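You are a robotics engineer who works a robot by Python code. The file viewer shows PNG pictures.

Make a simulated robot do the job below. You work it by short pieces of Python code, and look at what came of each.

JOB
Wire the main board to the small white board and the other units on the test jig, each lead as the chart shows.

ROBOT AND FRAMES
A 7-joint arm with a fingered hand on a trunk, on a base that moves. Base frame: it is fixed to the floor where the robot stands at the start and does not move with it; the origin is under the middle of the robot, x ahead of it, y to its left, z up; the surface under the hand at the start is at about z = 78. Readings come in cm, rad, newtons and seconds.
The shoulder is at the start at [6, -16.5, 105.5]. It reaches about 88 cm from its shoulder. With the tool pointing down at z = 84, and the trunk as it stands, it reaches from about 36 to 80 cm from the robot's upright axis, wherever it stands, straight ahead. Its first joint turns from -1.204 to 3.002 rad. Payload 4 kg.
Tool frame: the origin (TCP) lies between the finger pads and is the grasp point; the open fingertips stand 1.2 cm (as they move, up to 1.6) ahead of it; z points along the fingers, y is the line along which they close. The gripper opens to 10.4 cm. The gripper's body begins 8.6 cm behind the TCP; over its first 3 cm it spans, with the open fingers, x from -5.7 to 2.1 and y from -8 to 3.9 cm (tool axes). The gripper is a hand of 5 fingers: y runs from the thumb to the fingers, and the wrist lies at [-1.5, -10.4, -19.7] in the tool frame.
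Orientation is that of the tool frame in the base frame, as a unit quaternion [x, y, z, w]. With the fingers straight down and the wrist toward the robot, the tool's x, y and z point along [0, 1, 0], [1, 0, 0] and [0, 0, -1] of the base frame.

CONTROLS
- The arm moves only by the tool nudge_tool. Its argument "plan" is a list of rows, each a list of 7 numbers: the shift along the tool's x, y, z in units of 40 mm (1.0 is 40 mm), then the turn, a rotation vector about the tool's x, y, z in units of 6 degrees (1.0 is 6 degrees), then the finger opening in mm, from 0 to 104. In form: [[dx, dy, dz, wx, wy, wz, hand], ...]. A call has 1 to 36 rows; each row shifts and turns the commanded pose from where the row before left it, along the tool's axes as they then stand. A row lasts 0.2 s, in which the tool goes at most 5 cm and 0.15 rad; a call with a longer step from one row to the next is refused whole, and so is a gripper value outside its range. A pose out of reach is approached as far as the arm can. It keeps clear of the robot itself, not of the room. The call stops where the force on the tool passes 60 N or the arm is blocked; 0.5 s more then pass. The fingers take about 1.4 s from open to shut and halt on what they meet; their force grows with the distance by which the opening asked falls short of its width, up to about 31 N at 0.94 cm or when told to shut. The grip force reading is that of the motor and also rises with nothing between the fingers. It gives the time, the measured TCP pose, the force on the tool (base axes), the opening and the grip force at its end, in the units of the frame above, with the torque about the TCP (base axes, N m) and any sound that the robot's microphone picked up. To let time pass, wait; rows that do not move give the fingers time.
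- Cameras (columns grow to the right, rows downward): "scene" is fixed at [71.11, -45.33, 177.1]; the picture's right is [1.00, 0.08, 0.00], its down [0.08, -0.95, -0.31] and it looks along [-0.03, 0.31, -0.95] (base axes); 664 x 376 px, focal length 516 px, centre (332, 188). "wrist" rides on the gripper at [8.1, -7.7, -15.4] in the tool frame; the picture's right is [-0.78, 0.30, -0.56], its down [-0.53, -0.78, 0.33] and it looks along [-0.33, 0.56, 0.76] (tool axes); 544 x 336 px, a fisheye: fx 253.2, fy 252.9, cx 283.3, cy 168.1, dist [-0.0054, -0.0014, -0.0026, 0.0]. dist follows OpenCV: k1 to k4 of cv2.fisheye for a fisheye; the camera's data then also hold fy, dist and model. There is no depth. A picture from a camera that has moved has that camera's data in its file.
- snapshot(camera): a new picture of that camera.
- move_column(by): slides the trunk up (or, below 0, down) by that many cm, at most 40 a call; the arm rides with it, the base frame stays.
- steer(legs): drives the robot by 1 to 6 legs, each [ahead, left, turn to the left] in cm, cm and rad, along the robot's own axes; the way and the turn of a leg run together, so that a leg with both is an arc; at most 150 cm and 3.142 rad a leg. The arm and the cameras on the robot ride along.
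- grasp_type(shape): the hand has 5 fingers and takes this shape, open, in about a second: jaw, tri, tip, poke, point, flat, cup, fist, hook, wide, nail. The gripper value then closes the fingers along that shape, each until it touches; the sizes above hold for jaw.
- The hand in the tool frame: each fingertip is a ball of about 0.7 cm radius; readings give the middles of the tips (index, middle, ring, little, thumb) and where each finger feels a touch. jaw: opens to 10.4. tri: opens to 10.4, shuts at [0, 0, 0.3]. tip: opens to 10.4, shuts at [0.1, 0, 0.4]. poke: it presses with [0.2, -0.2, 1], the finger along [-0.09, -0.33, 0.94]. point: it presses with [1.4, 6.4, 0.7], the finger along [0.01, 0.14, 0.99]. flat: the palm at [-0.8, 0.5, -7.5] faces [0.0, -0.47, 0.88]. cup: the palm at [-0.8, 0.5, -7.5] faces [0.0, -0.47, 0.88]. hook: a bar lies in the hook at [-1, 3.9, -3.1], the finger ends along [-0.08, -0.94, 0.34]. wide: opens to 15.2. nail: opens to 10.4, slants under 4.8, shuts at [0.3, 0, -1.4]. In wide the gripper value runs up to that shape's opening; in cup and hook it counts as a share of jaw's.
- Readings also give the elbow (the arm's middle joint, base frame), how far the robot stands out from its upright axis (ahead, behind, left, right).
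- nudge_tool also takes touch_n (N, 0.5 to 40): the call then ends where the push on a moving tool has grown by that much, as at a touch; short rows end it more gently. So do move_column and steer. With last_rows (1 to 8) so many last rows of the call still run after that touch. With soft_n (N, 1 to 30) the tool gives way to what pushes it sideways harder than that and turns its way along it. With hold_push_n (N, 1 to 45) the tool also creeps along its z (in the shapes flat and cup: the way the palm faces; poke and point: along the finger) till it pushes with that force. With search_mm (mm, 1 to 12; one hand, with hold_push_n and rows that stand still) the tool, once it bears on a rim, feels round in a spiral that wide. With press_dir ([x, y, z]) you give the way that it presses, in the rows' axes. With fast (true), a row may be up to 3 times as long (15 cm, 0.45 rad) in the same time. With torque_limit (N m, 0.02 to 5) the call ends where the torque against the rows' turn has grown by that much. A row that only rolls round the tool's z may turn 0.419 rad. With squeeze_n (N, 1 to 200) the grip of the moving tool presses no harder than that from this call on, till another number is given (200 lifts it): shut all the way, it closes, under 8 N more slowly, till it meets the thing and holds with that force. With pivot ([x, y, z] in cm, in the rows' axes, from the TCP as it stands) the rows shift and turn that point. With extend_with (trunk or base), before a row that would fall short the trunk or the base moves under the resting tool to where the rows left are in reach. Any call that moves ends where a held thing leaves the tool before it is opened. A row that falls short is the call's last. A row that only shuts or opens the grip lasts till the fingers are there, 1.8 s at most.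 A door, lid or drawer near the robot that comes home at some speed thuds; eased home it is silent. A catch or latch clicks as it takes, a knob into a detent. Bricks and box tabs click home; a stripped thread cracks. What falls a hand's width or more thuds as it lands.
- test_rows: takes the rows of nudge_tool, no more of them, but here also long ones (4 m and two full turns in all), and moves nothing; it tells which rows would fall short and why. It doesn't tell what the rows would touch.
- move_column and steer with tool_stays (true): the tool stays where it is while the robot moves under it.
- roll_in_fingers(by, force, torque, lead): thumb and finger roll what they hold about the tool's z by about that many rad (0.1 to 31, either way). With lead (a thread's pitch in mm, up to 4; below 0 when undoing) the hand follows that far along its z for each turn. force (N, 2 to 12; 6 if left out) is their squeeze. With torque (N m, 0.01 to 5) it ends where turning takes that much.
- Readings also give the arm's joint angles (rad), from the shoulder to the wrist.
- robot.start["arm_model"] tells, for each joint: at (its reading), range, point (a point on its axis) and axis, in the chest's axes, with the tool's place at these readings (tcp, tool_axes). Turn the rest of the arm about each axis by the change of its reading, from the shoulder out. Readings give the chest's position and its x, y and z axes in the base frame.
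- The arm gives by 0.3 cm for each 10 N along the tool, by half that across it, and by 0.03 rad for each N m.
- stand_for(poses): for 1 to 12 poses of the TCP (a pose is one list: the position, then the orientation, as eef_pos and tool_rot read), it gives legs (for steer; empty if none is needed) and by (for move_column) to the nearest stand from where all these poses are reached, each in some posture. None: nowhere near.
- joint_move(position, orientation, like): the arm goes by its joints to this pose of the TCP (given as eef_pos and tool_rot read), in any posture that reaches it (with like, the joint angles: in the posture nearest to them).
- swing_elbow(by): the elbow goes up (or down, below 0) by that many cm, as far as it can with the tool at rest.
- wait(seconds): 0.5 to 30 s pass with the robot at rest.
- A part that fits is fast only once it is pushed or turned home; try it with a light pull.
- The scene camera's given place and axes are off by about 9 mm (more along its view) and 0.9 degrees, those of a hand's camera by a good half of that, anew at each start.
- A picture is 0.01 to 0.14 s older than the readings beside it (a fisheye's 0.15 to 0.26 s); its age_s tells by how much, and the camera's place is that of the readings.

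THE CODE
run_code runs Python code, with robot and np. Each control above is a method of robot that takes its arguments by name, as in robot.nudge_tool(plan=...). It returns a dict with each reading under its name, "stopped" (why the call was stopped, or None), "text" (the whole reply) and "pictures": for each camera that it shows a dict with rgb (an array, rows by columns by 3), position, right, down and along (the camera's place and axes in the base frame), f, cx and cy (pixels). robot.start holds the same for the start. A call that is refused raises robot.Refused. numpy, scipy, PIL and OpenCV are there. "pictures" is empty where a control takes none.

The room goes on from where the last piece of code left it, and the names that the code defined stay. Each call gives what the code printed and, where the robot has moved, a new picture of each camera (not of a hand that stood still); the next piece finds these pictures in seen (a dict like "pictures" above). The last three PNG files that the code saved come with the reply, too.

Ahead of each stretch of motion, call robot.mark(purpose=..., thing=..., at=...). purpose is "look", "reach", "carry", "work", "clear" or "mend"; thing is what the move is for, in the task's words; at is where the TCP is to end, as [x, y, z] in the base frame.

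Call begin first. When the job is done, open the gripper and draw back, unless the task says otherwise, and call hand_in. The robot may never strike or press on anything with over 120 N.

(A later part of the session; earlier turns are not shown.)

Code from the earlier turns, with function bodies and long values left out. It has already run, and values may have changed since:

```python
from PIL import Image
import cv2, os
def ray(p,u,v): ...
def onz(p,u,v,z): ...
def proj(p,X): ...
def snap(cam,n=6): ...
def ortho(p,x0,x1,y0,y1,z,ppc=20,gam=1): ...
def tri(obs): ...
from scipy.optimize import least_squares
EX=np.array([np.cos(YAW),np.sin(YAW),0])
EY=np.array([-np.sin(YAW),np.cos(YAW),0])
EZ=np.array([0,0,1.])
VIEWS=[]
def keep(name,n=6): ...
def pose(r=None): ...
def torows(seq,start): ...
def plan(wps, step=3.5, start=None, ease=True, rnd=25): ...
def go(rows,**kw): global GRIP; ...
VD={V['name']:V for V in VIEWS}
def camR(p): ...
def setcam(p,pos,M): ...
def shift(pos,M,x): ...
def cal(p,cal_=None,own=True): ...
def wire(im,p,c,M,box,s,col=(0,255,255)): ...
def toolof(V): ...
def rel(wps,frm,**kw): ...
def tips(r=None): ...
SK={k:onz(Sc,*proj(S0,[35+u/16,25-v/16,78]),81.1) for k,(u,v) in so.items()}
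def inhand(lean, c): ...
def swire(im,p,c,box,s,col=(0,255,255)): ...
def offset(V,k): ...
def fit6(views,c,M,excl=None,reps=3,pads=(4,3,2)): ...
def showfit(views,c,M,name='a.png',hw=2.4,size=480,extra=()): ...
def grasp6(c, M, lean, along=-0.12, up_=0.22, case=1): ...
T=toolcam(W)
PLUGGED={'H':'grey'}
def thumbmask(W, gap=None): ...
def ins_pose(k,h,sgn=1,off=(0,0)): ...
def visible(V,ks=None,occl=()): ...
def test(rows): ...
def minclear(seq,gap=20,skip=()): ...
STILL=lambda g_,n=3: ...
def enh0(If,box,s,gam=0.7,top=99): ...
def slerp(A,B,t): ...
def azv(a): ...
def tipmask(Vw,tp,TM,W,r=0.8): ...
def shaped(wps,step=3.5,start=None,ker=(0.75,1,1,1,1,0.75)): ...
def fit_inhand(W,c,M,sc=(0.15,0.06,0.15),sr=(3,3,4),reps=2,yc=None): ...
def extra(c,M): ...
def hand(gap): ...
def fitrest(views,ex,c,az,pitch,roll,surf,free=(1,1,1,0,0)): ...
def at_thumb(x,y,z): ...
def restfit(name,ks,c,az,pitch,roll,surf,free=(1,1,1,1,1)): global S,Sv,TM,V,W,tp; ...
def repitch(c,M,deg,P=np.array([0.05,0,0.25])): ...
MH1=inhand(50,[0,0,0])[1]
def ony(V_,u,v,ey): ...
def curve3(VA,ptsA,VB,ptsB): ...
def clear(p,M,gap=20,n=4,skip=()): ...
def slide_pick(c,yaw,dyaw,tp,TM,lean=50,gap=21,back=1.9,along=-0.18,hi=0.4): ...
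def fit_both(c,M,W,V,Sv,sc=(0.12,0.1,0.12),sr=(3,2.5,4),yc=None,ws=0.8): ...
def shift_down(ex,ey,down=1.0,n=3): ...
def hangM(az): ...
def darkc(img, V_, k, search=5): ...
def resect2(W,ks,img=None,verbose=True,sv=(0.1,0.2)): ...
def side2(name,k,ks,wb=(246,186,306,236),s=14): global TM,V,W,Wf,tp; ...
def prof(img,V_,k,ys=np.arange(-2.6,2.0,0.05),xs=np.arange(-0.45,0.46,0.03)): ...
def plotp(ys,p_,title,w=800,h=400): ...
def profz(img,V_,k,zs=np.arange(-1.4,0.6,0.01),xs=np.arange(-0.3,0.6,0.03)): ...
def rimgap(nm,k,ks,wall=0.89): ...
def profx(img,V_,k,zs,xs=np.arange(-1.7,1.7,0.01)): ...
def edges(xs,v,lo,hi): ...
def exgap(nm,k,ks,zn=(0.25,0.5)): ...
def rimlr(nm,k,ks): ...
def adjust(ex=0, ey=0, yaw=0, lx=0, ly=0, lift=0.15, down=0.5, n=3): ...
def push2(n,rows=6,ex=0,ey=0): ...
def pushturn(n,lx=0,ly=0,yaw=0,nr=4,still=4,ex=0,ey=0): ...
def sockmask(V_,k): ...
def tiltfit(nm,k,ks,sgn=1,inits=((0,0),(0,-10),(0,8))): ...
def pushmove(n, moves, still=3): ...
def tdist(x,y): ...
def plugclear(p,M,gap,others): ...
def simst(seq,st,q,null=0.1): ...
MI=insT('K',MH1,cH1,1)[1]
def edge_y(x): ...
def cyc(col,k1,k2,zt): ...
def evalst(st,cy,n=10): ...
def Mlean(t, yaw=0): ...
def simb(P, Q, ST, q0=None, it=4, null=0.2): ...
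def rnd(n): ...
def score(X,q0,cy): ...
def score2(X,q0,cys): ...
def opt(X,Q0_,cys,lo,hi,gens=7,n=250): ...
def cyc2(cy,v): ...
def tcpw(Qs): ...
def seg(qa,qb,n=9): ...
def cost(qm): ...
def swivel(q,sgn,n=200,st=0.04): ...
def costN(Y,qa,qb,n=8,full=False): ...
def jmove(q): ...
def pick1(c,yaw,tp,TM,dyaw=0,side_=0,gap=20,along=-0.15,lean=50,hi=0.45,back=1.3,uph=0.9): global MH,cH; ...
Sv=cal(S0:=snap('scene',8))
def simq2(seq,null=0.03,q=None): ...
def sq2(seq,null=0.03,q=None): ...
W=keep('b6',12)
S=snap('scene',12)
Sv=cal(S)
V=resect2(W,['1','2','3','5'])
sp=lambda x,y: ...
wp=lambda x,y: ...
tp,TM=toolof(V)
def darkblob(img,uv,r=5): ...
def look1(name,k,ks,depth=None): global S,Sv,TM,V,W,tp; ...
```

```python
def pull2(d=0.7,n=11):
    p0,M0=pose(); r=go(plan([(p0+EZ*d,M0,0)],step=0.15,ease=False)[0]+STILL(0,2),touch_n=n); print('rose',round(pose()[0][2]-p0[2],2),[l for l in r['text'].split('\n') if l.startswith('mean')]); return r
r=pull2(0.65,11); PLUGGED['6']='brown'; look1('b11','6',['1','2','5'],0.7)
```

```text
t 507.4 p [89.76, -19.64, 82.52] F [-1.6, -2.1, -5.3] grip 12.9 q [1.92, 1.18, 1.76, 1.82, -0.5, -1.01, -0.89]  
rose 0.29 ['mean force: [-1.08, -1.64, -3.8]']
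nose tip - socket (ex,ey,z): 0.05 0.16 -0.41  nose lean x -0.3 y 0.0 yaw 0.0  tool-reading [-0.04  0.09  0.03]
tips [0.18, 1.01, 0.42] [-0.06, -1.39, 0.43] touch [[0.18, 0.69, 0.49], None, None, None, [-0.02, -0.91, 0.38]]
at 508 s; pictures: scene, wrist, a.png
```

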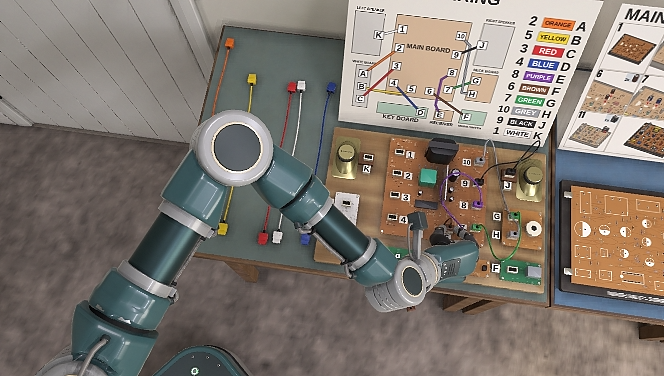

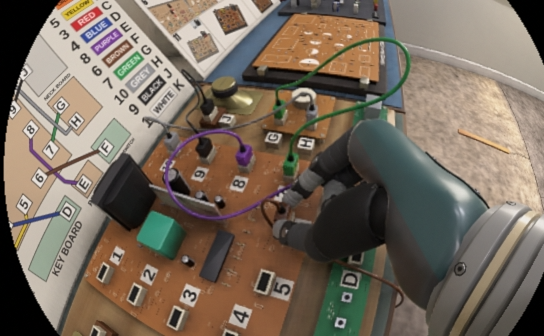

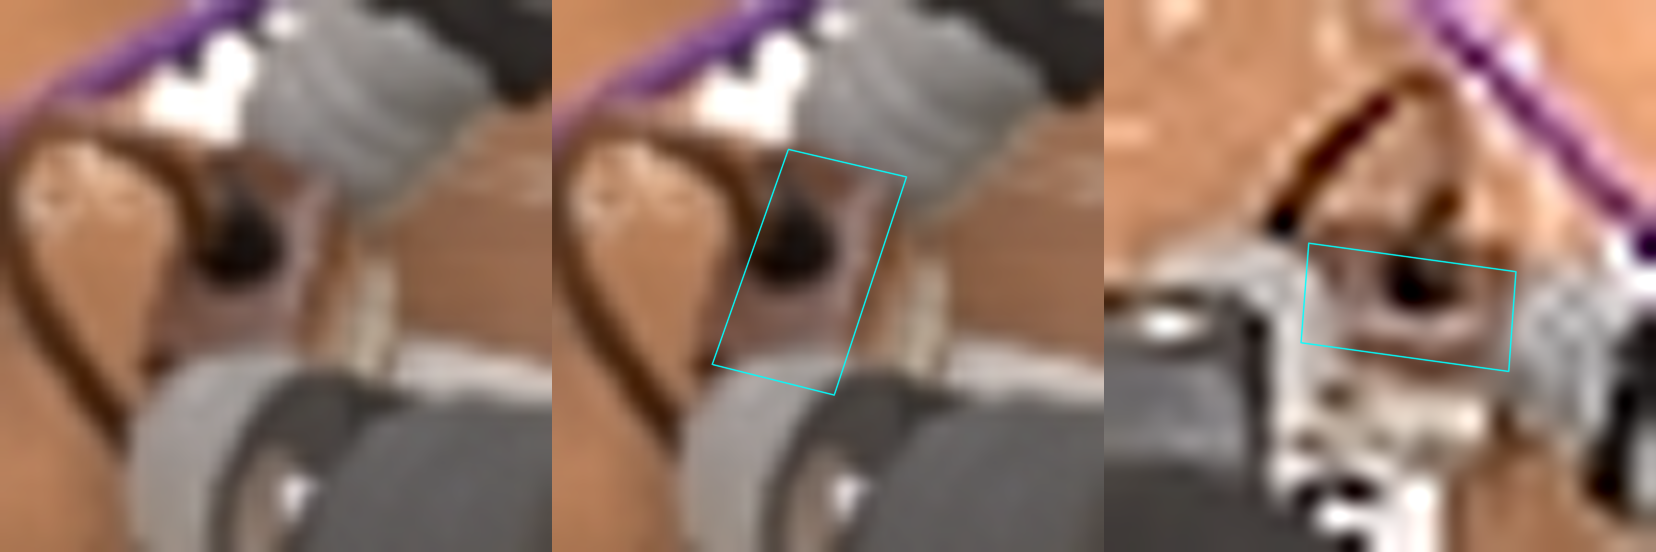

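```python
def release2(dn=0.2,ey=0,gap=22,back=3.5):
    p0,M0=pose(); a=p0-EZ*dn+EY*ey
    return torows([(a,M0,0),(a,M0,gap)],(p0,M0)),(a,M0,gap),[(a-M0[:,2]*back,M0,gap)]
rows0,st0,w0=release2(0.2,-0.12,21)
w=w0+[((87,-31,87.5),MI,23),((86,-37.5,83),MI,25),((85.5,-37.5,73),MI,25)]
rows,seq=plan(w,start=st0,step=3.2); o=sq2(seq); print(minclear(seq,21))
if test(rows0+rows):
    robot.mark(purpose="clear",thing="brown lead's plug in socket 6",at=[float(v) for v in w0[0][0]]); r=go(rows0+rows[:3])
    robot.mark(purpose="reach",thing="brown lead's free plug",at=[84.5,-31.5,65]); r=go(rows[3:]+STILL(25,2))
```

```text
n 12 min 0.41 at 6 [ 1.94  1.39  1.61  2.11 -0.52 -1.49 -1.05] end 0.56 [ 2.11  1.61  1.76  1.95 -0.38 -1.42 -1.35] err 0.00 min|q6| 1.02 elbow z 107
(0.44, 'P6', 'thbtip', 0)
t 509.6 p [88.84, -24.65, 86.05] F [0.0, 0.7, 0.5] grip 0.0 q [1.9, 1.19, 1.65, 1.95, -0.55, -1.2, -0.85]  
t 511.8 p [85.44, -37.53, 73.13] F [-0.2, -0.3, -0.6] grip 0.0 q [2.06, 1.62, 1.81, 1.95, -0.39, -1.43, -1.34]
at 512 s; pictures: scene, wrist
```

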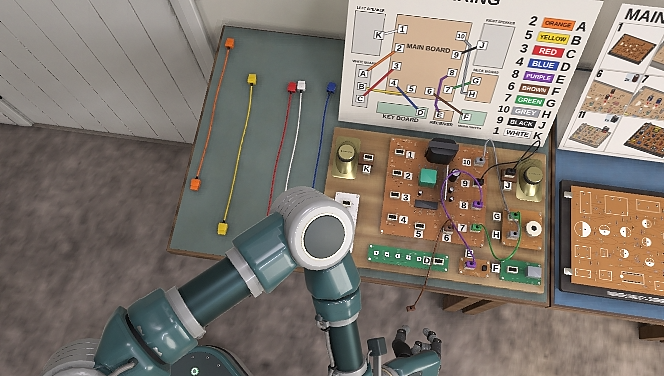

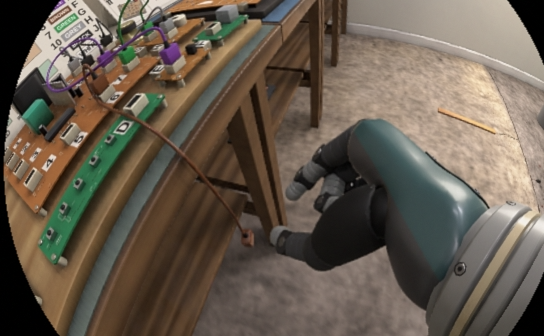

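```python
def tailfit(name,uw,us,col,azs=(-60,-30,0,30,60,90),ks=None,Sx=None):
    global W,V,S,Sv,tp,TM
    W=keep(name,8); V=resect2(W,ks) if ks else cal(W,own=False); tp,TM=toolof(V); S=Sx or snap('scene',10); Sv=cal(S)
    X,res=tri([(V,*uw),(Sv,*us)]); print(X,np.ravel(res)); best=[]
    for az in azs:
        c,M,e=fit6([V,Sv],X,hangM(az),excl=[thumbmask(W)|tipmask(V,tp,TM,W),None]); best.append((e,c,M)); print(az,round(e,2),c,'nose',np.round(M[:,0],2),'w az',round(np.degrees(np.arctan2(M[1,1],M[0,1])),1),'w z',round(M[2,1],2))
    e,c,M=min(best,key=lambda b:b[0]); tl=[]
    for Vx in (V,Sv):
        u,v=proj(Vx,c); h=int(2.4*Vx['f']/np.linalg.norm(c-Vx['position']))+1; box=(int(u)-h,int(v)-h,int(u)+h,int(v)+h); s=460/(2*h)
        im=cv2.resize(enh0(Vx['rgb'],box,s,0.8),(460,460)); i2=im.copy(); wire(i2,Vx,c,M,box,s); tl+=[im,i2]
    Image.fromarray(np.hstack(tl)).save('a.png'); return c,M
cT,MT_=tailfit('bt1',(247.5,238.5),(409.5,308),None)
```

```text
[ 85.14 -32.49  64.89] [-0.1  0.1  0.   0. ]
-60 9.28 [ 85.05 -32.29  65.15] nose [-0.06  0.04 -1.  ] w az -87.1 w z -0.05
-30 6.79 [ 85.32 -32.32  64.68] nose [ 0.05 -0.12 -0.99] w az 16.2 w z 0.01
0 6.75 [ 85.35 -32.28  64.56] nose [ 0.05 -0.12 -0.99] w az 16.2 w z 0.01
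30 6.8 [ 85.24 -32.41  64.97] nose [ 0.05 -0.11 -0.99] w az 16.0 w z 0.02
60 9.67 [ 84.99 -32.38  65.42] nose [-0.03  0.04 -1.  ] w az 92.4 w z 0.04
90 9.25 [ 84.97 -32.4   65.51] nose [-0.02  0.06 -1.  ] w az 93.0 w z 0.06
at 512 s; pictures: a.png
```

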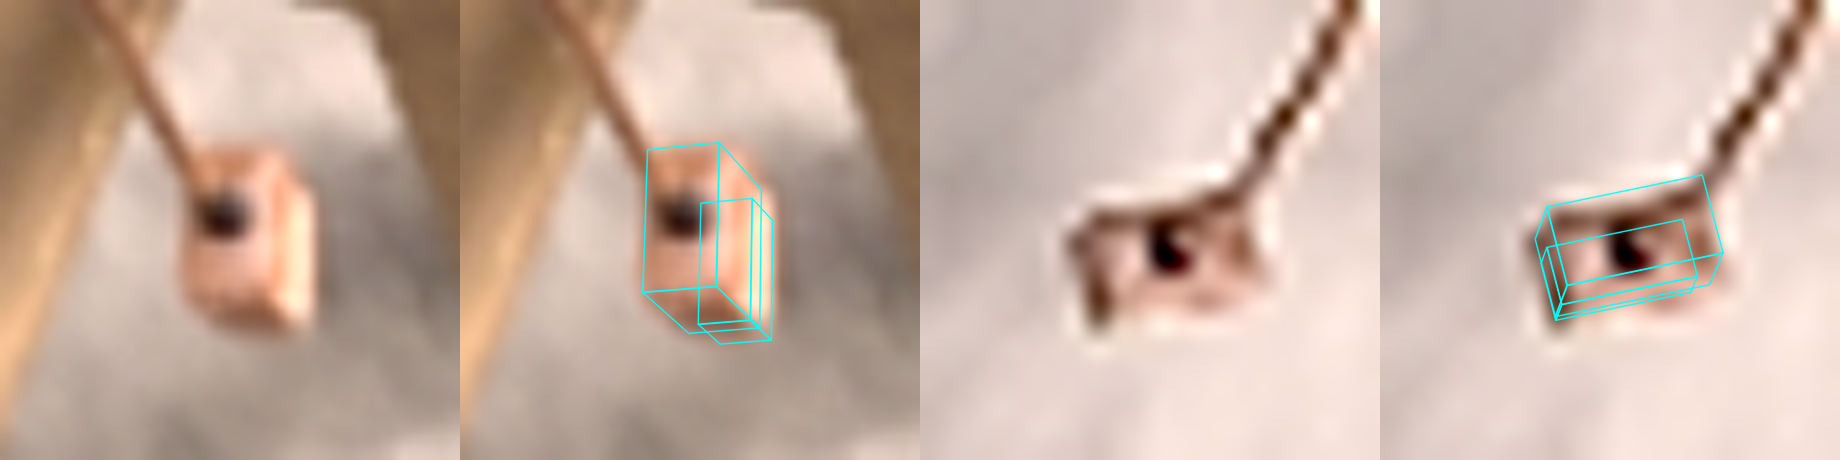

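```python
cT=np.array([85.3,-32.35,64.8]); V1=V; Sv1=Sv
def hangfix(M,w=0.6):
    az=np.degrees(np.arctan2(M[1,1],M[0,1])); return slerp(hangM(az),M,w)
MT_=hangfix(MT_); pg,Mg=grasp6(cT,MT_,50,-0.22,0.0,1); print(pg,np.round(Mg,2))
fw=Mg[:,2]*[1,1,0]; fw/=np.linalg.norm(fw)
pre=pg-fw*1.7+EZ*0.3
rows,seq=plan([(pre-fw*1.2+EZ*1.5,Mg,25),(pre,Mg,25)],start=(tp,TM,25),step=2.2,rnd=10); o=sq2(seq); print(minclear(seq+[(pg,Mg,25)],25))
if test(rows): r=go(rows+STILL(25,2))
W=keep('bt2',8); V=cal(W,own=False); tp,TM=toolof(V); S=snap('scene',8); Sv=cal(S)
c,M,e=fit6([V,V1,Sv],cT,MT_,excl=[thumbmask(W)|tipmask(V,tp,TM,W),None,tipmask(Sv,tp,TM,W)]); print(e,c,'nose',np.round(M[:,0],2),'w az',round(np.degrees(np.arctan2(M[1,1],M[0,1])),1))
print('tips',[np.round(M.T@(tp+TM@W['tips'][i]-c),2) for i in(0,4)]); showfit([V,V1,Sv],c,M,size=600)
```

```text
[ 85.39 -32.57  65.33] [[-0.23  0.96 -0.16]
 [ 0.78  0.28  0.56]
 [ 0.58  0.01 -0.82]]
n 8 min 0.58 at 0 [ 2.07  1.62  1.8   1.93 -0.4  -1.42 -1.36] end 0.67 [ 2.19  1.76  1.79  1.63 -0.57 -1.34 -1.59] err 0.00 min|q6| 1.34 elbow z 104
(4.63, 'table', 'idx', 8)
t 513.9 p [85.95, -34.41, 65.5] F [-0.1, 0.1, -0.8] grip 0.1 q [2.15, 1.77, 1.82, 1.63, -0.57, -1.34, -1.6]  
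8.330453638848656 [ 85.35 -32.38  64.56] nose [ 0.05 -0.03 -1.  ] w az 14.2
tips [array([-0.58,  1.98,  1.88]), array([-0.74, -1.84,  2.  ])]
at 514 s; pictures: scene, wrist, a.png
```

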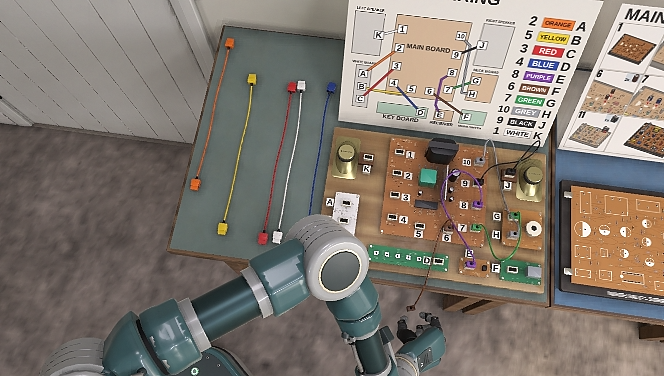

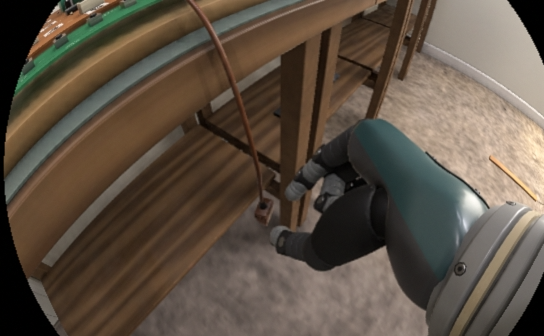

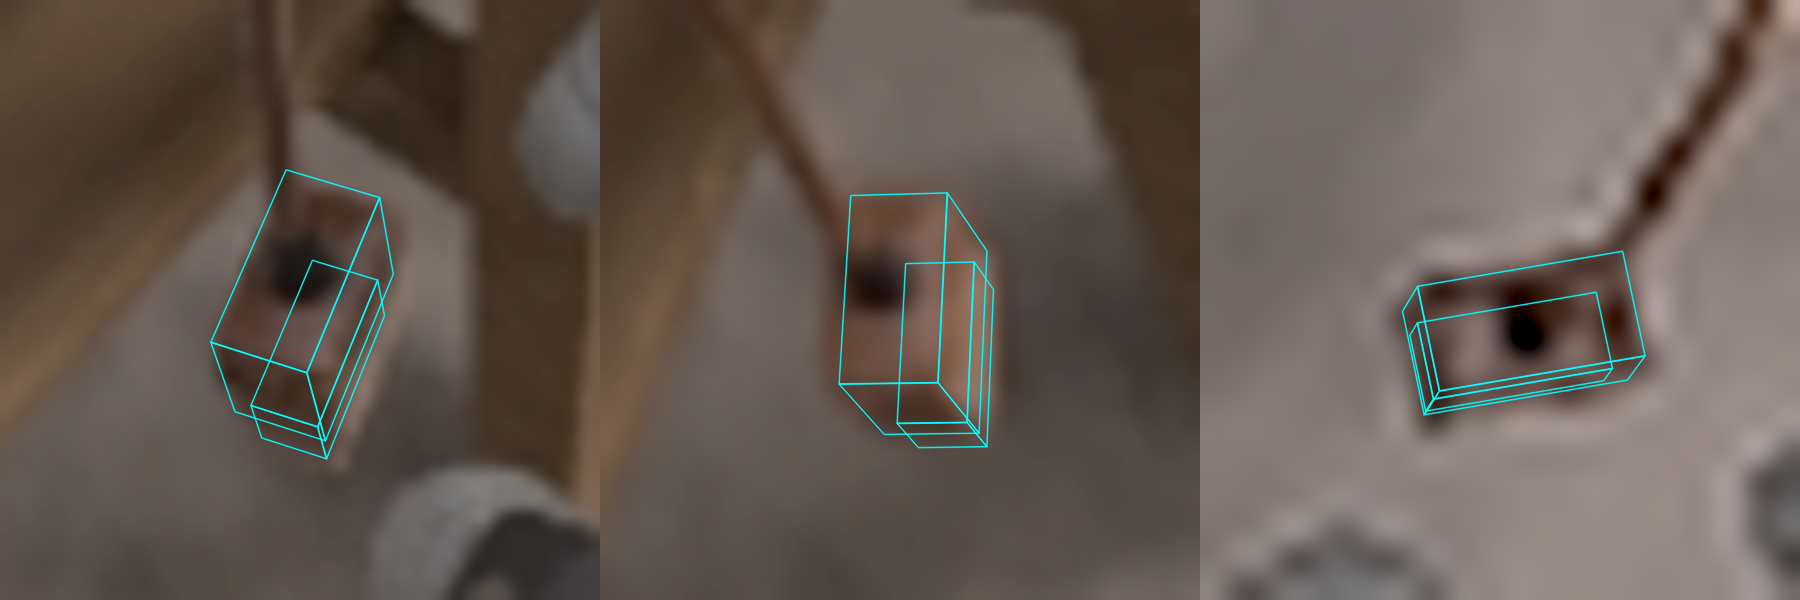

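```python
c2,M2,e=fit6([V,Sv],c,MT_,excl=[thumbmask(W)|tipmask(V,tp,TM,W),tipmask(Sv,tp,TM,W)]); print(e,c2,np.round(M2[:,0],2),round(np.degrees(np.arctan2(M2[1,1],M2[0,1])),1))
c3,M3,e=fit6([V],c,MT_,excl=[thumbmask(W)|tipmask(V,tp,TM,W)]); print(e,c3,np.round(M3[:,0],2),round(np.degrees(np.arctan2(M3[1,1],M3[0,1])),1))
bw=darkblob(W['rgb'],proj(V,c-M[:,0]*0.85),4); bs=darkblob(S['rgb'],proj(Sv,c-M[:,0]*0.85),2); b1=darkblob(V1['rgb'],proj(V1,c-M[:,0]*0.85),3)
print(tri([(V,*bw),(Sv,*bs)]),tri([(V1,*b1),(Sv,*bs)]),tri([(V,*bw),(V1,*b1)]))
u,v=proj(Sv,tp).astype(int); bx=(u-22,v-22,u+22,v+16); s=22; im=enh0(S['rgb'],bx,s,0.7)
for i,r_ in((0,0.65),(4,0.68)):
    X=tp+TM@W['tips'][i]; cv2.circle(im,tuple(((proj(Sv,X)+0.5-bx[:2])*s).astype(int)),int(r_*Sv['f']/np.linalg.norm(X-Sv['position'])*s),(255,255,0),1)
wire(im,Sv,c2,M2,bx,s); wb=(248,180,312,256); i2=enh0(W['rgb'],wb,11,0.7); wire(i2,V,c2,M2,wb,11); Image.fromarray(np.hstack([im,i2])).save('a.png')
```

```text
7.939406071718618 [ 85.32 -32.4   64.6 ] [ 0.03 -0.02 -1.  ] 13.8
7.752523014836679 [ 85.14 -32.57  65.09] [ 0.04 -0.01 -1.  ] 14.5
(array([ 85.27, -32.41,  65.21]), [array([-0.,  0.]), array([0., 0.])]) (array([ 85.13, -32.44,  65.85]), [array([ 0.5, -0.3]), array([-0.2, -0.2])]) (array([ 85.51, -32.08,  64.56]), [array([-1.2, -0.6]), array([0.9, 0.1])])
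at 514 s; pictures: a.png
```

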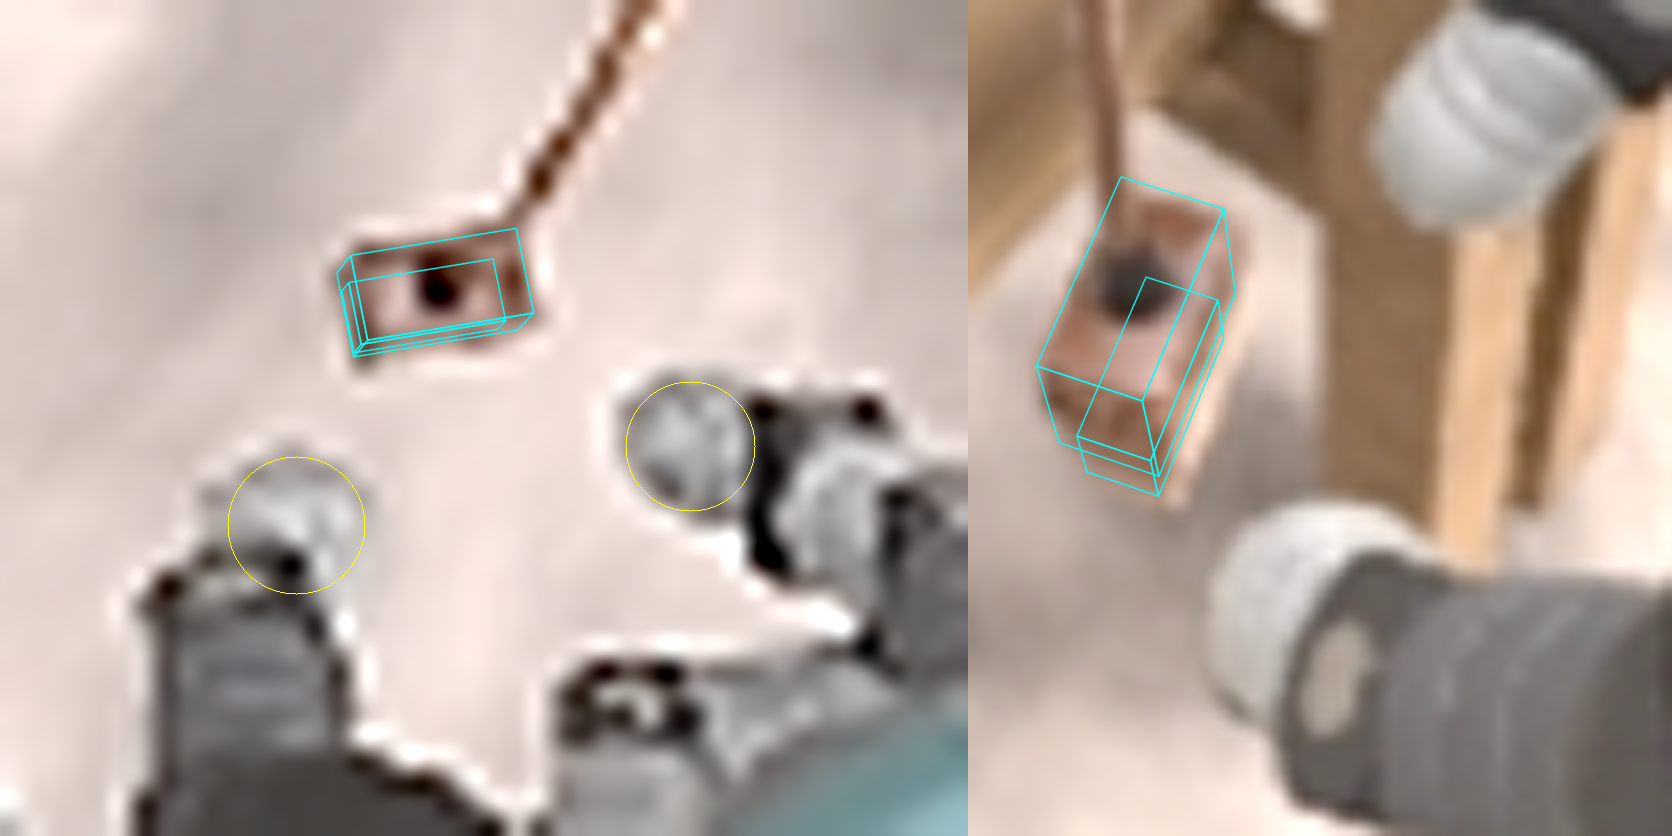

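```python
def mkM(nose,az):
    n=np.array(nose,float); n/=np.linalg.norm(n); w=azv(az); w=w-n*(w@n); w/=np.linalg.norm(w); return np.stack([n,w,np.cross(n,w)],1)
cT=np.array([85.29,-32.55,64.55]); MT_=mkM((0.04,-0.1,-1),14.5); pg,Mg=grasp6(cT,MT_,50,-0.22,0.0,1); print(pg-tp)
r=go(rel([(pg,Mg,24)],(tp,TM),step=0.7)+STILL(24,2))
W=keep('bt3',8); V=cal(W,own=False); tp,TM=toolof(V); S=snap('scene',8); Sv=cal(S)
def airview(c,M):
    u,v=proj(Sv,tp).astype(int); bx=(u-18,v-16,u+18,v+16); s=22; im=enh0(S['rgb'],bx,s,0.7)
    for i,r_ in((0,0.65),(4,0.68)):
        X=tp+TM@W['tips'][i]; cv2.circle(im,tuple(((proj(Sv,X)+0.5-bx[:2])*s).astype(int)),int(r_*Sv['f']/np.linalg.norm(X-Sv['position'])*s),(255,255,0),1)
    wire(im,Sv,c,M,bx,s); wb=(254,180,310,244); i2=enh0(W['rgb'],wb,11,0.7); i3=i2.copy(); wire(i3,V,c,M,wb,11); Image.fromarray(np.hstack([im,i2,i3])).save('a.png')
    print('tips',[np.round(M.T@(tp+TM@W['tips'][i]-c),2) for i in(0,4)])
airview(cT,MT_)
```

```text
[-0.58  1.65 -0.42]
t 515.4 p [85.42, -32.78, 65.27] F [0.5, -0.7, -0.3] grip 0.0 q [2.18, 1.73, 1.84, 1.65, -0.53, -1.28, -1.62]  
tips [array([-0.48,  1.95,  0.1 ]), array([-0.54, -1.87,  0.11])]
at 515 s; pictures: scene, wrist
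```

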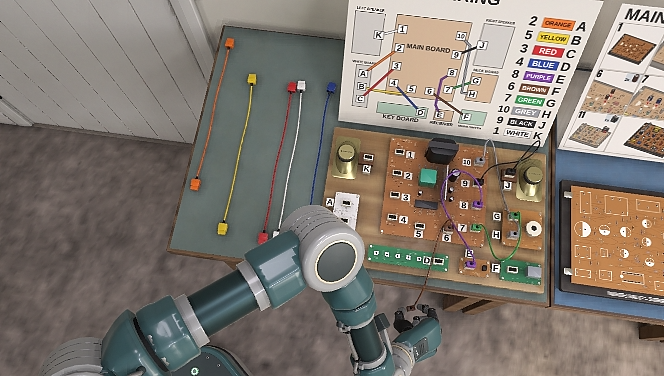

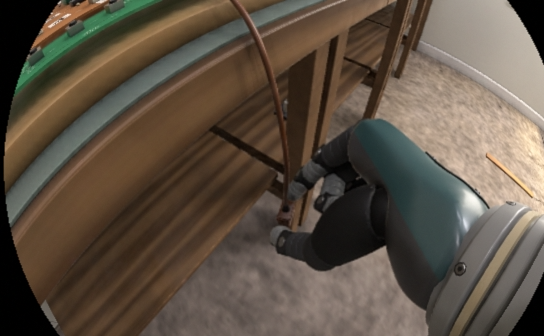

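```python
def airview(c,M):
    u,v=proj(Sv,tp).astype(int); bx=(u-16,v-16,u+16,v+16); s=22; im=enh0(S['rgb'],bx,s,0.7)
    for i,r_ in((0,0.65),(4,0.68)):
        X=tp+TM@W['tips'][i]; cv2.circle(im,tuple(((proj(Sv,X)+0.5-bx[:2])*s).astype(int)),int(r_*Sv['f']/np.linalg.norm(X-Sv['position'])*s),(255,255,0),1)
    wire(im,Sv,c,M,bx,s); wb=(254,180,310,244); i2=enh0(W['rgb'],wb,11,0.7); i3=i2.copy(); wire(i3,V,c,M,wb,11); Image.fromarray(np.hstack([im,i2,i3])).save('a.png')
    print('tips',[np.round(M.T@(tp+TM@W['tips'][i]-c),2) for i in(0,4)])
airview(cT,MT_)
bw=darkblob(W['rgb'],proj(V,cT-MT_[:,0]*0.85),4); bs=darkblob(S['rgb'],proj(Sv,cT-MT_[:,0]*0.85),2); print(tri([(V,*bw),(Sv,*bs)]),cT-MT_[:,0]*0.82)
```

```text
tips [array([-0.48,  1.95,  0.1 ]), array([-0.54, -1.87,  0.11])]
(array([ 85.2 , -32.52,  65.71]), [array([-0.6, -0.1]), array([0.1, 0.2])]) [ 85.26 -32.47  65.37]
at 515 s; pictures: a.png
```

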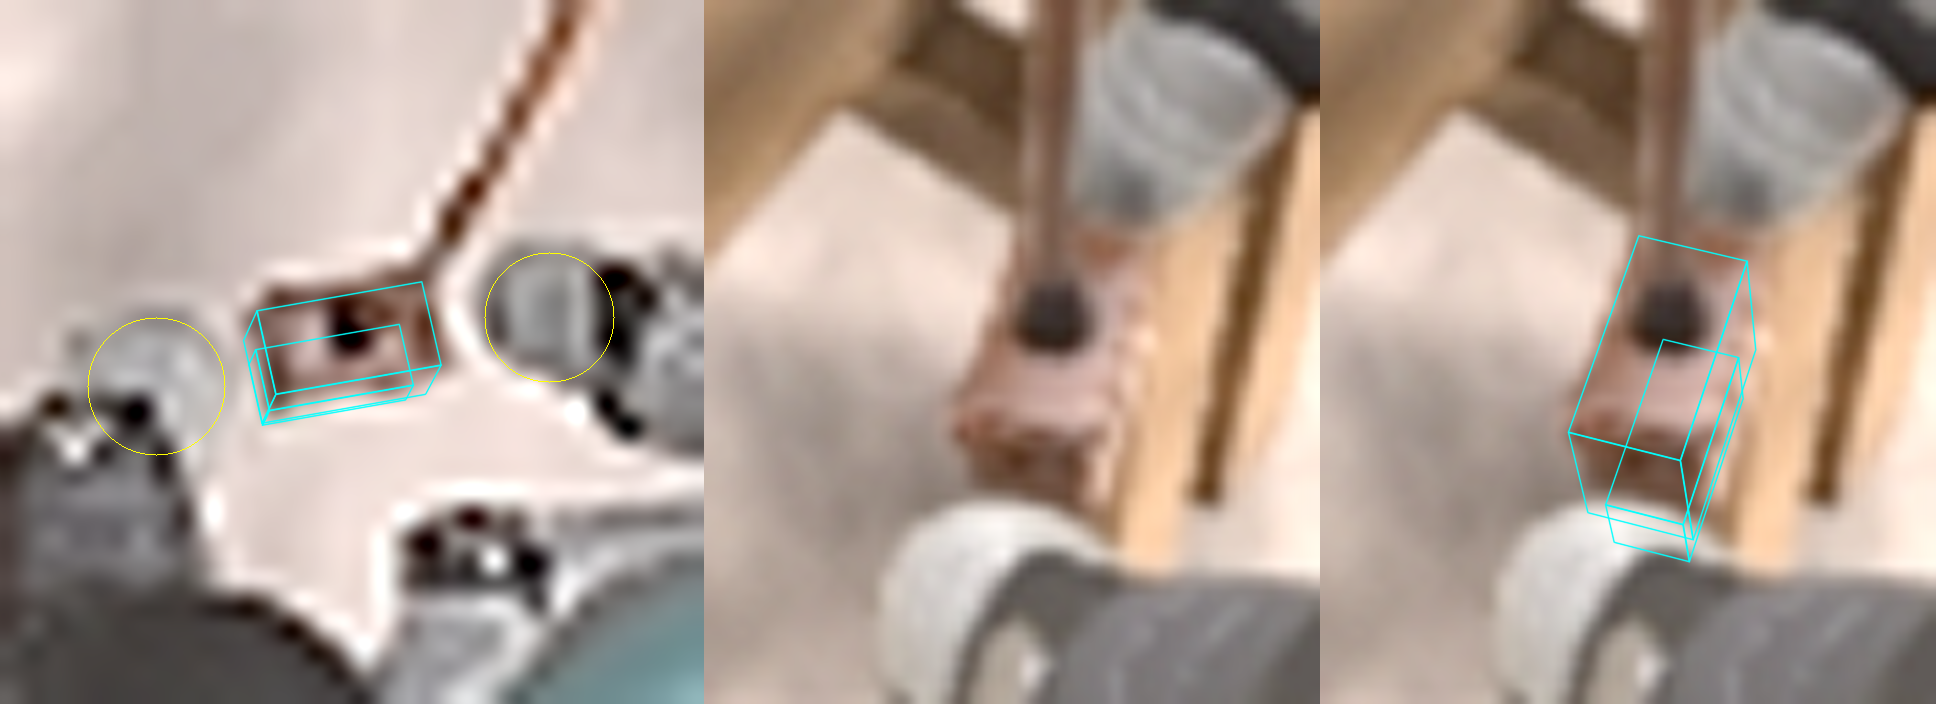

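```python
p0,M0=pose(); d=M0.T@(-MT_[:,2]*0.1)/4
r=go([[*map(float,d),0,0,0,24],[0,0,0,0,0,0,0]]+STILL(0,1),squeeze_n=12.5); tips()
W=keep('bt4',8); V=cal(W,own=False); tp,TM=toolof(V); S=snap('scene',8); Sv=cal(S)
cH,MH=fit_both(np.array([0.16,-0.08,0.55]),MH1,W,V,Sv,sc=(0.2,0.08,0.2),sr=(2,4,2),yc=(W['tips'][0][1]+W['tips'][4][1])/2+0.015); print(cH,MH,'tips',[np.round(MH.T@(W['tips'][i]-cH),2) for i in(0,4)])
```

```text
t 516.9 p [85.43, -32.77, 65.28] F [-0.3, -0.3, -0.7] grip 12.4 q [2.17, 1.73, 1.84, 1.65, -0.53, -1.28, -1.62]  
tips [0.23, 1.22, 0.39] [0.01, -1.36, 0.17] touch [[0.24, 0.78, 0.31], None, None, None, [-0.03, -0.77, 0.18]]
both dx [-0.14  0.02 -0.06  1.08  5.53  0.53  0.07 -0.01  0.04] e [np.float64(6.8), np.float64(13.8)]
[ 0.02 -0.06  0.49] [[-0.57 -0.01 -0.82]
 [ 0.01  1.   -0.02]
 [ 0.82 -0.02 -0.57]] tips [array([-0.19,  1.27, -0.14]), array([-0.27, -1.3 ,  0.22])]
at 517 s; pictures: scene, wrist, a.png
```

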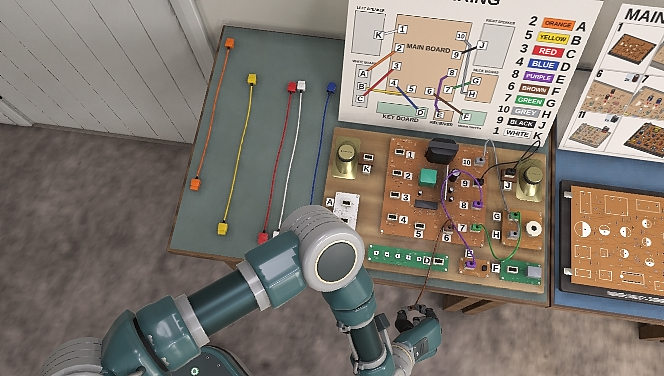

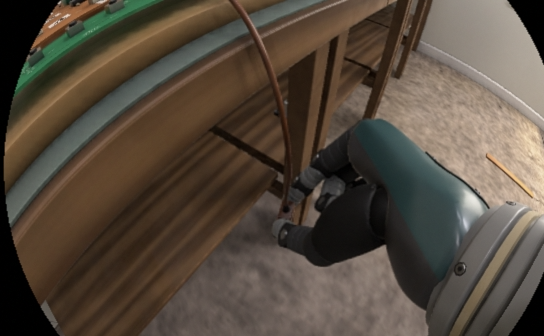

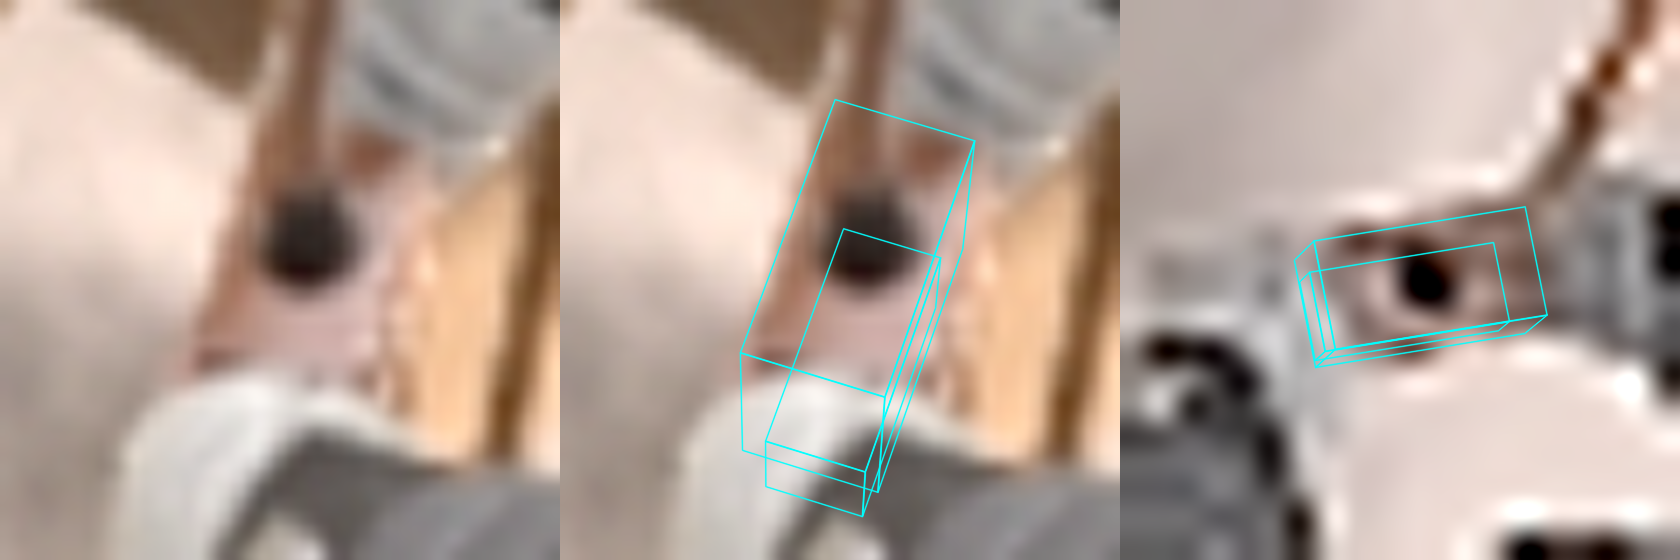

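```python
cH=np.array([0.08,-0.06,0.52]); MH=inhand(52,cH)[1]
ph,Mh=ins_pose('F',0.9,1); p0,M0=pose()
wps=[(p0+[0.5,-2.5,6],M0,0),((88,-36,86),slerp(M0,Mh,0.7),0),((98,-34,89),Mh,0),(ph+[0,-2.2,2.2],Mh,0),(ph,Mh,0)]
rows,seq=shaped(wps,step=3.2,ker=(1,1,1)); o=sq2(seq); print(minclear(seq,16))
if test(rows):
    robot.mark(purpose="carry",thing="brown lead's second plug to socket F",at=[float(v) for v in ph]); r=go(rows+STILL(0,2),squeeze_n=13)
    W=keep('bF1',10); S=snap('scene',8); Sv=cal(S); V=cal(W,own=False); print(visible(V))
```

```text
n 16 min 0.50 at 6 [ 1.96  1.46  1.59  1.98 -0.59 -1.5  -1.15] end 0.98 [ 1.97  1.5   1.53  1.44 -0.67 -1.03 -0.7 ] err 0.00 min|q6| 1.03 elbow z 105
(1.51, 'Fsw', 'idxtip', 15)
t 520.6 p [101.32, -25.99, 83.68] F [-0.3, -1.1, 0.9] grip 12.8 q [1.94, 1.5, 1.57, 1.45, -0.65, -1.04, -0.71]  
[]
at 521 s; pictures: scene, wrist
```

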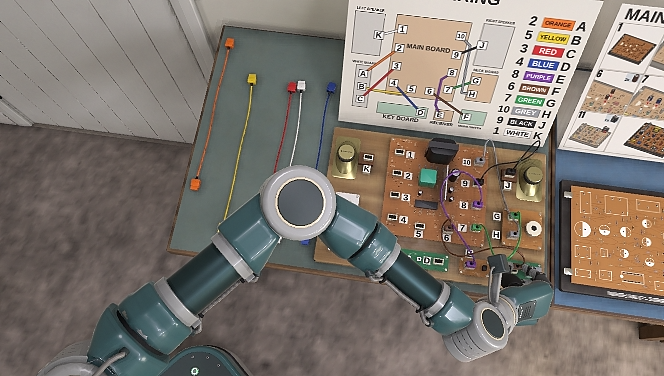

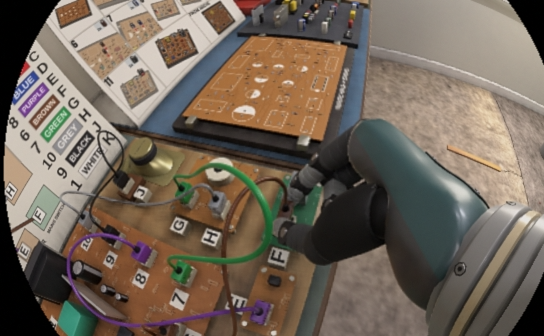

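```python
byname={w_['name']:w_ for w_ in VIEWS}
for nm in ['g4','g5','g6','g7']:
    Vx=cal(byname[nm],own=False); print(nm,np.round(Vx['position'],1),visible(Vx,['F','D','7','6','5','4','3','E'] ) , np.round(proj(Vx,SK['F'])),np.round(proj(Vx,SK['7'])))
Wr=byname['g5']; Vr=resect2(Wr,['F','7','D','6','5'])
a=ortho(Vr,90,108,-30,-8,80.35,ppc=40,gam=0.75); b=ortho(V,90,108,-30,-8,80.35,ppc=40,gam=0.75); Image.fromarray(np.hstack([a,b])).save('a.png')
```

```text
g4 [108.6 -31.  130.1] ['F', 'D', '5', '4'] [202. 252.] [247. 235.]
g5 [111.  -12.4 102. ] ['F', 'D', '5', '4', '3'] [196. 174.] [279. 130.]
g6 [108.7 -12.4 100.9] ['F', 'D', '5', '4', '3'] [184. 199.] [273. 151.]
g7 [108.8 -12.1 100.6] ['F', 'D', '5', '4', '3'] [181. 196.] [271. 148.]
resect2  F(1.0,0.8|-0.83) 7(0.6,0.2|-0.94) D(0.9,-0.1|-0.89) 6(0.6,0.0|-0.92) 5(0.5,0.1|-0.88) 
  x [-0.04 -0.05  0.   -0.05 -0.1   0.11] res [0.4 0.2 0.4 0.2 0.1]
at 521 s; pictures: a.png
```

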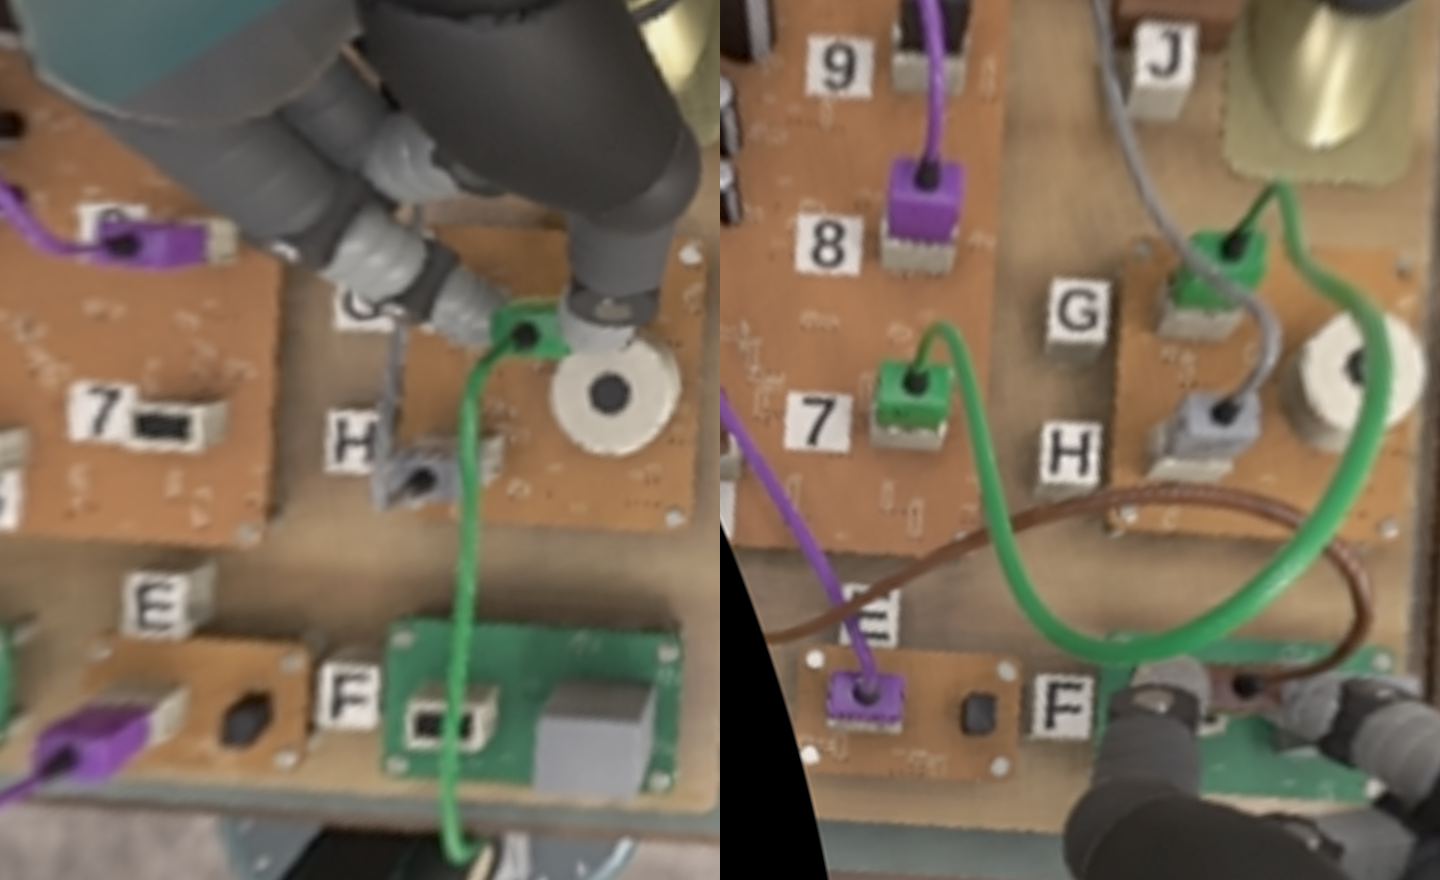

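```python
ZL=80.2
def patch(Vx,X,h=0.62,ppc=40,pad=0.0):
    a=np.arange(-h-pad,h+pad+1e-6,1/ppc); P=X+a[None,:,None]*EX-a[:,None,None]*EY; uv=proj(Vx,P).astype(np.float32)
    return cv2.remap(Vx['rgb'].astype(np.float32).mean(2),uv[...,0],uv[...,1],cv2.INTER_CUBIC)
def lmatch(Vx,X,tpl,pad=0.5):
    big=patch(Vx,X,pad=pad); r_=cv2.matchTemplate(big,tpl,cv2.TM_CCOEFF_NORMED); j,i=np.unravel_index(r_.argmax(),r_.shape); n=(r_.shape[0]-1)/2
    d=lambda a,b,c:0.5*(a-c)/(a-2*b+c)
    di=d(*r_[j,i-1:i+2]) if 0<i<r_.shape[1]-1 else 0; dj=d(*r_[j-1:j+2,i]) if 0<j<r_.shape[0]-1 else 0
    return proj(Vx,X+EX*(i+di-n)/40-EY*(j+dj-n)/40),float(r_.max())
guess={'F':(343,706),'G':(358,312),'H':(350,452),'7':(98,422),'8':(108,245),'9':(119,68)}
REF=[resect2(byname['g5'],['F','7','D','6','5'],verbose=False),resect2(byname['g6'],['7','D','6','5'],verbose=False),resect2(VD['b6'],['1','2','3','5'],verbose=False),resect2(VD['b11'],['1','2','5'],verbose=False),cal(S0)]
LAB={}
for k_,(u,v) in guess.items():
    X=onz(V,*proj(V,np.array([90+u/40,-8-v/40,80.35])),ZL); tpl=patch(V,X); obs=[];s=''
    for Vx in REF:
        uv,q=lmatch(Vx,X,tpl); s+=' %.2f'%q
        if q>0.8: obs.append((Vx,*uv))
    A=np.zeros((3,3)); b=np.zeros(3)
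    for p_,u_,v_ in obs:
        d=ray(p_,u_,v_); Mx=np.eye(3)-np.outer(d,d); A+=Mx; b+=Mx@np.array(p_['position'])
    A[2,2]+=0.05; b[2]+=0.05*ZL; Y=np.linalg.solve(A,b); LAB[k_]=(Y,tpl); print(k_,s,np.round(Y,2),np.round(Y-X,2),[np.round(np.linalg.norm(proj(p_,Y)-[u_,v_]),1) for p_,u_,v_ in obs])
```

```text
F  0.94 0.96 0.37 0.35 0.93 [ 98.66 -25.49  80.23] [0.04 0.14 0.03] [np.float64(0.1), np.float64(0.1), np.float64(0.0)]
G  0.73 0.11 0.95 0.94 0.91 [ 99.   -15.54  80.23] [0.01 0.17 0.03] [np.float64(0.1), np.float64(0.1), np.float64(0.0)]
H  0.85 0.80 0.92 0.93 0.95 [ 98.82 -19.08  80.22] [0.03 0.15 0.02] [np.float64(0.1), np.float64(0.2), np.float64(0.1), np.float64(0.1), np.float64(0.1)]
7  0.95 0.96 0.21 0.44 0.96 [ 92.43 -18.34  80.19] [-0.02  0.14 -0.01] [np.float64(0.0), np.float64(0.2), np.float64(0.1)]
8  0.38 0.43 0.97 0.98 0.91 [ 92.7  -13.83  80.2 ] [0.   0.19 0.  ] [np.float64(0.0), np.float64(0.1), np.float64(0.0)]
9  0.17 0.38 0.98 0.98 0.91 [92.94 -9.36 80.24] [-0.04  0.2   0.04] [np.float64(0.1), np.float64(0.1), np.float64(0.1)]
at 521 s; pictures: none, as the robot has not moved
```

```python
def resect3(W,ks=(),ls=(),verbose=True,sv=(0.1,0.2)):
    V_=cal(W,own=False); P=[];U=[];s=''
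    for k in ks:
        m,e=darkc(W['rgb'],V_,k)
        if e<-0.8: P.append(SK[k]); U.append(m)
        s+=' %s(%.2f)'%(k,e)
    for k in ls:
        m,e=lmatch(V_,*LAB[k])
        if e>0.85: P.append(LAB[k][0]); U.append(m)
        s+=' L%s(%.2f)'%(k,e)
    P=np.array(P);U=np.array(U); cam=lambda x:setcam(V_,*shift(V_['position'],camR(V_),x))
    sol=least_squares(lambda x:np.r_[((proj(cam(x),P)-U)/0.25).ravel(),x/np.repeat(sv,3)],np.zeros(6),loss='soft_l1',f_scale=1.5)
    if verbose: print('resect3',s,'res',np.round(np.linalg.norm(proj(cam(sol.x),P)-U,axis=1),1))
    return cam(sol.x)
V=resect3(W,ls=list(LAB)); yc=(W['tips'][0][1]+W['tips'][4][1])/2+0.015; tips()
c1,M1=fit_inhand(W,cH,MH,sc=(0.12,0.1,0.12),sr=(4,4,2),yc=yc,reps=3); print(c1,M1,'tips',[np.round(M1.T@(W['tips'][i]-c1),2) for i in(0,4)])
cH,MH=c1,M1; tp,TM=offset(V,'F')
wb=(264,186,310,232); a=enh0(W['rgb'],wb,13,0.8); a2=a.copy(); wire(a2,T,cH,MH,wb,13); swire(a2,V,SK['F'],wb,13,(255,0,0)); u,v=proj(Sv,SK['F']+EZ).astype(int); bx=(u-11,v-12,u+12,v+11); b=enh0(S['rgb'],bx,26,0.8); wire(b,Sv,tp+TM@cH,TM@MH,bx,26); Image.fromarray(np.hstack([a,a2,b])).save('a.png')
```

```text
resect3  LF(1.00) LG(1.00) LH(1.00) L7(1.00) L8(0.99) L9(1.00) res [0.2 0.1 0.1 0.3 0.2 0.1]
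tips [0.23, 1.22, 0.39] [0.02, -1.34, 0.18] touch [[0.18, 0.78, 0.28], None, None, None, [0.04, -0.81, 0.21]]
inhand dx [-0.05  0.01 -0.04  0.61  1.3  -0.54] e 7.2
[ 0.03 -0.05  0.48] [[-0.6  -0.01 -0.8 ]
 [-0.01  1.   -0.01]
 [ 0.8   0.   -0.6 ]] tips [array([-0.2 ,  1.26, -0.12]), array([-0.22, -1.29,  0.2 ])]
nose tip - socket (ex,ey,z): -0.10 0.17 0.89  nose lean x -0.3 y 1.6 yaw -0.5  tool-reading [0.02 0.12 0.07]
at 521 s; pictures: a.png
```

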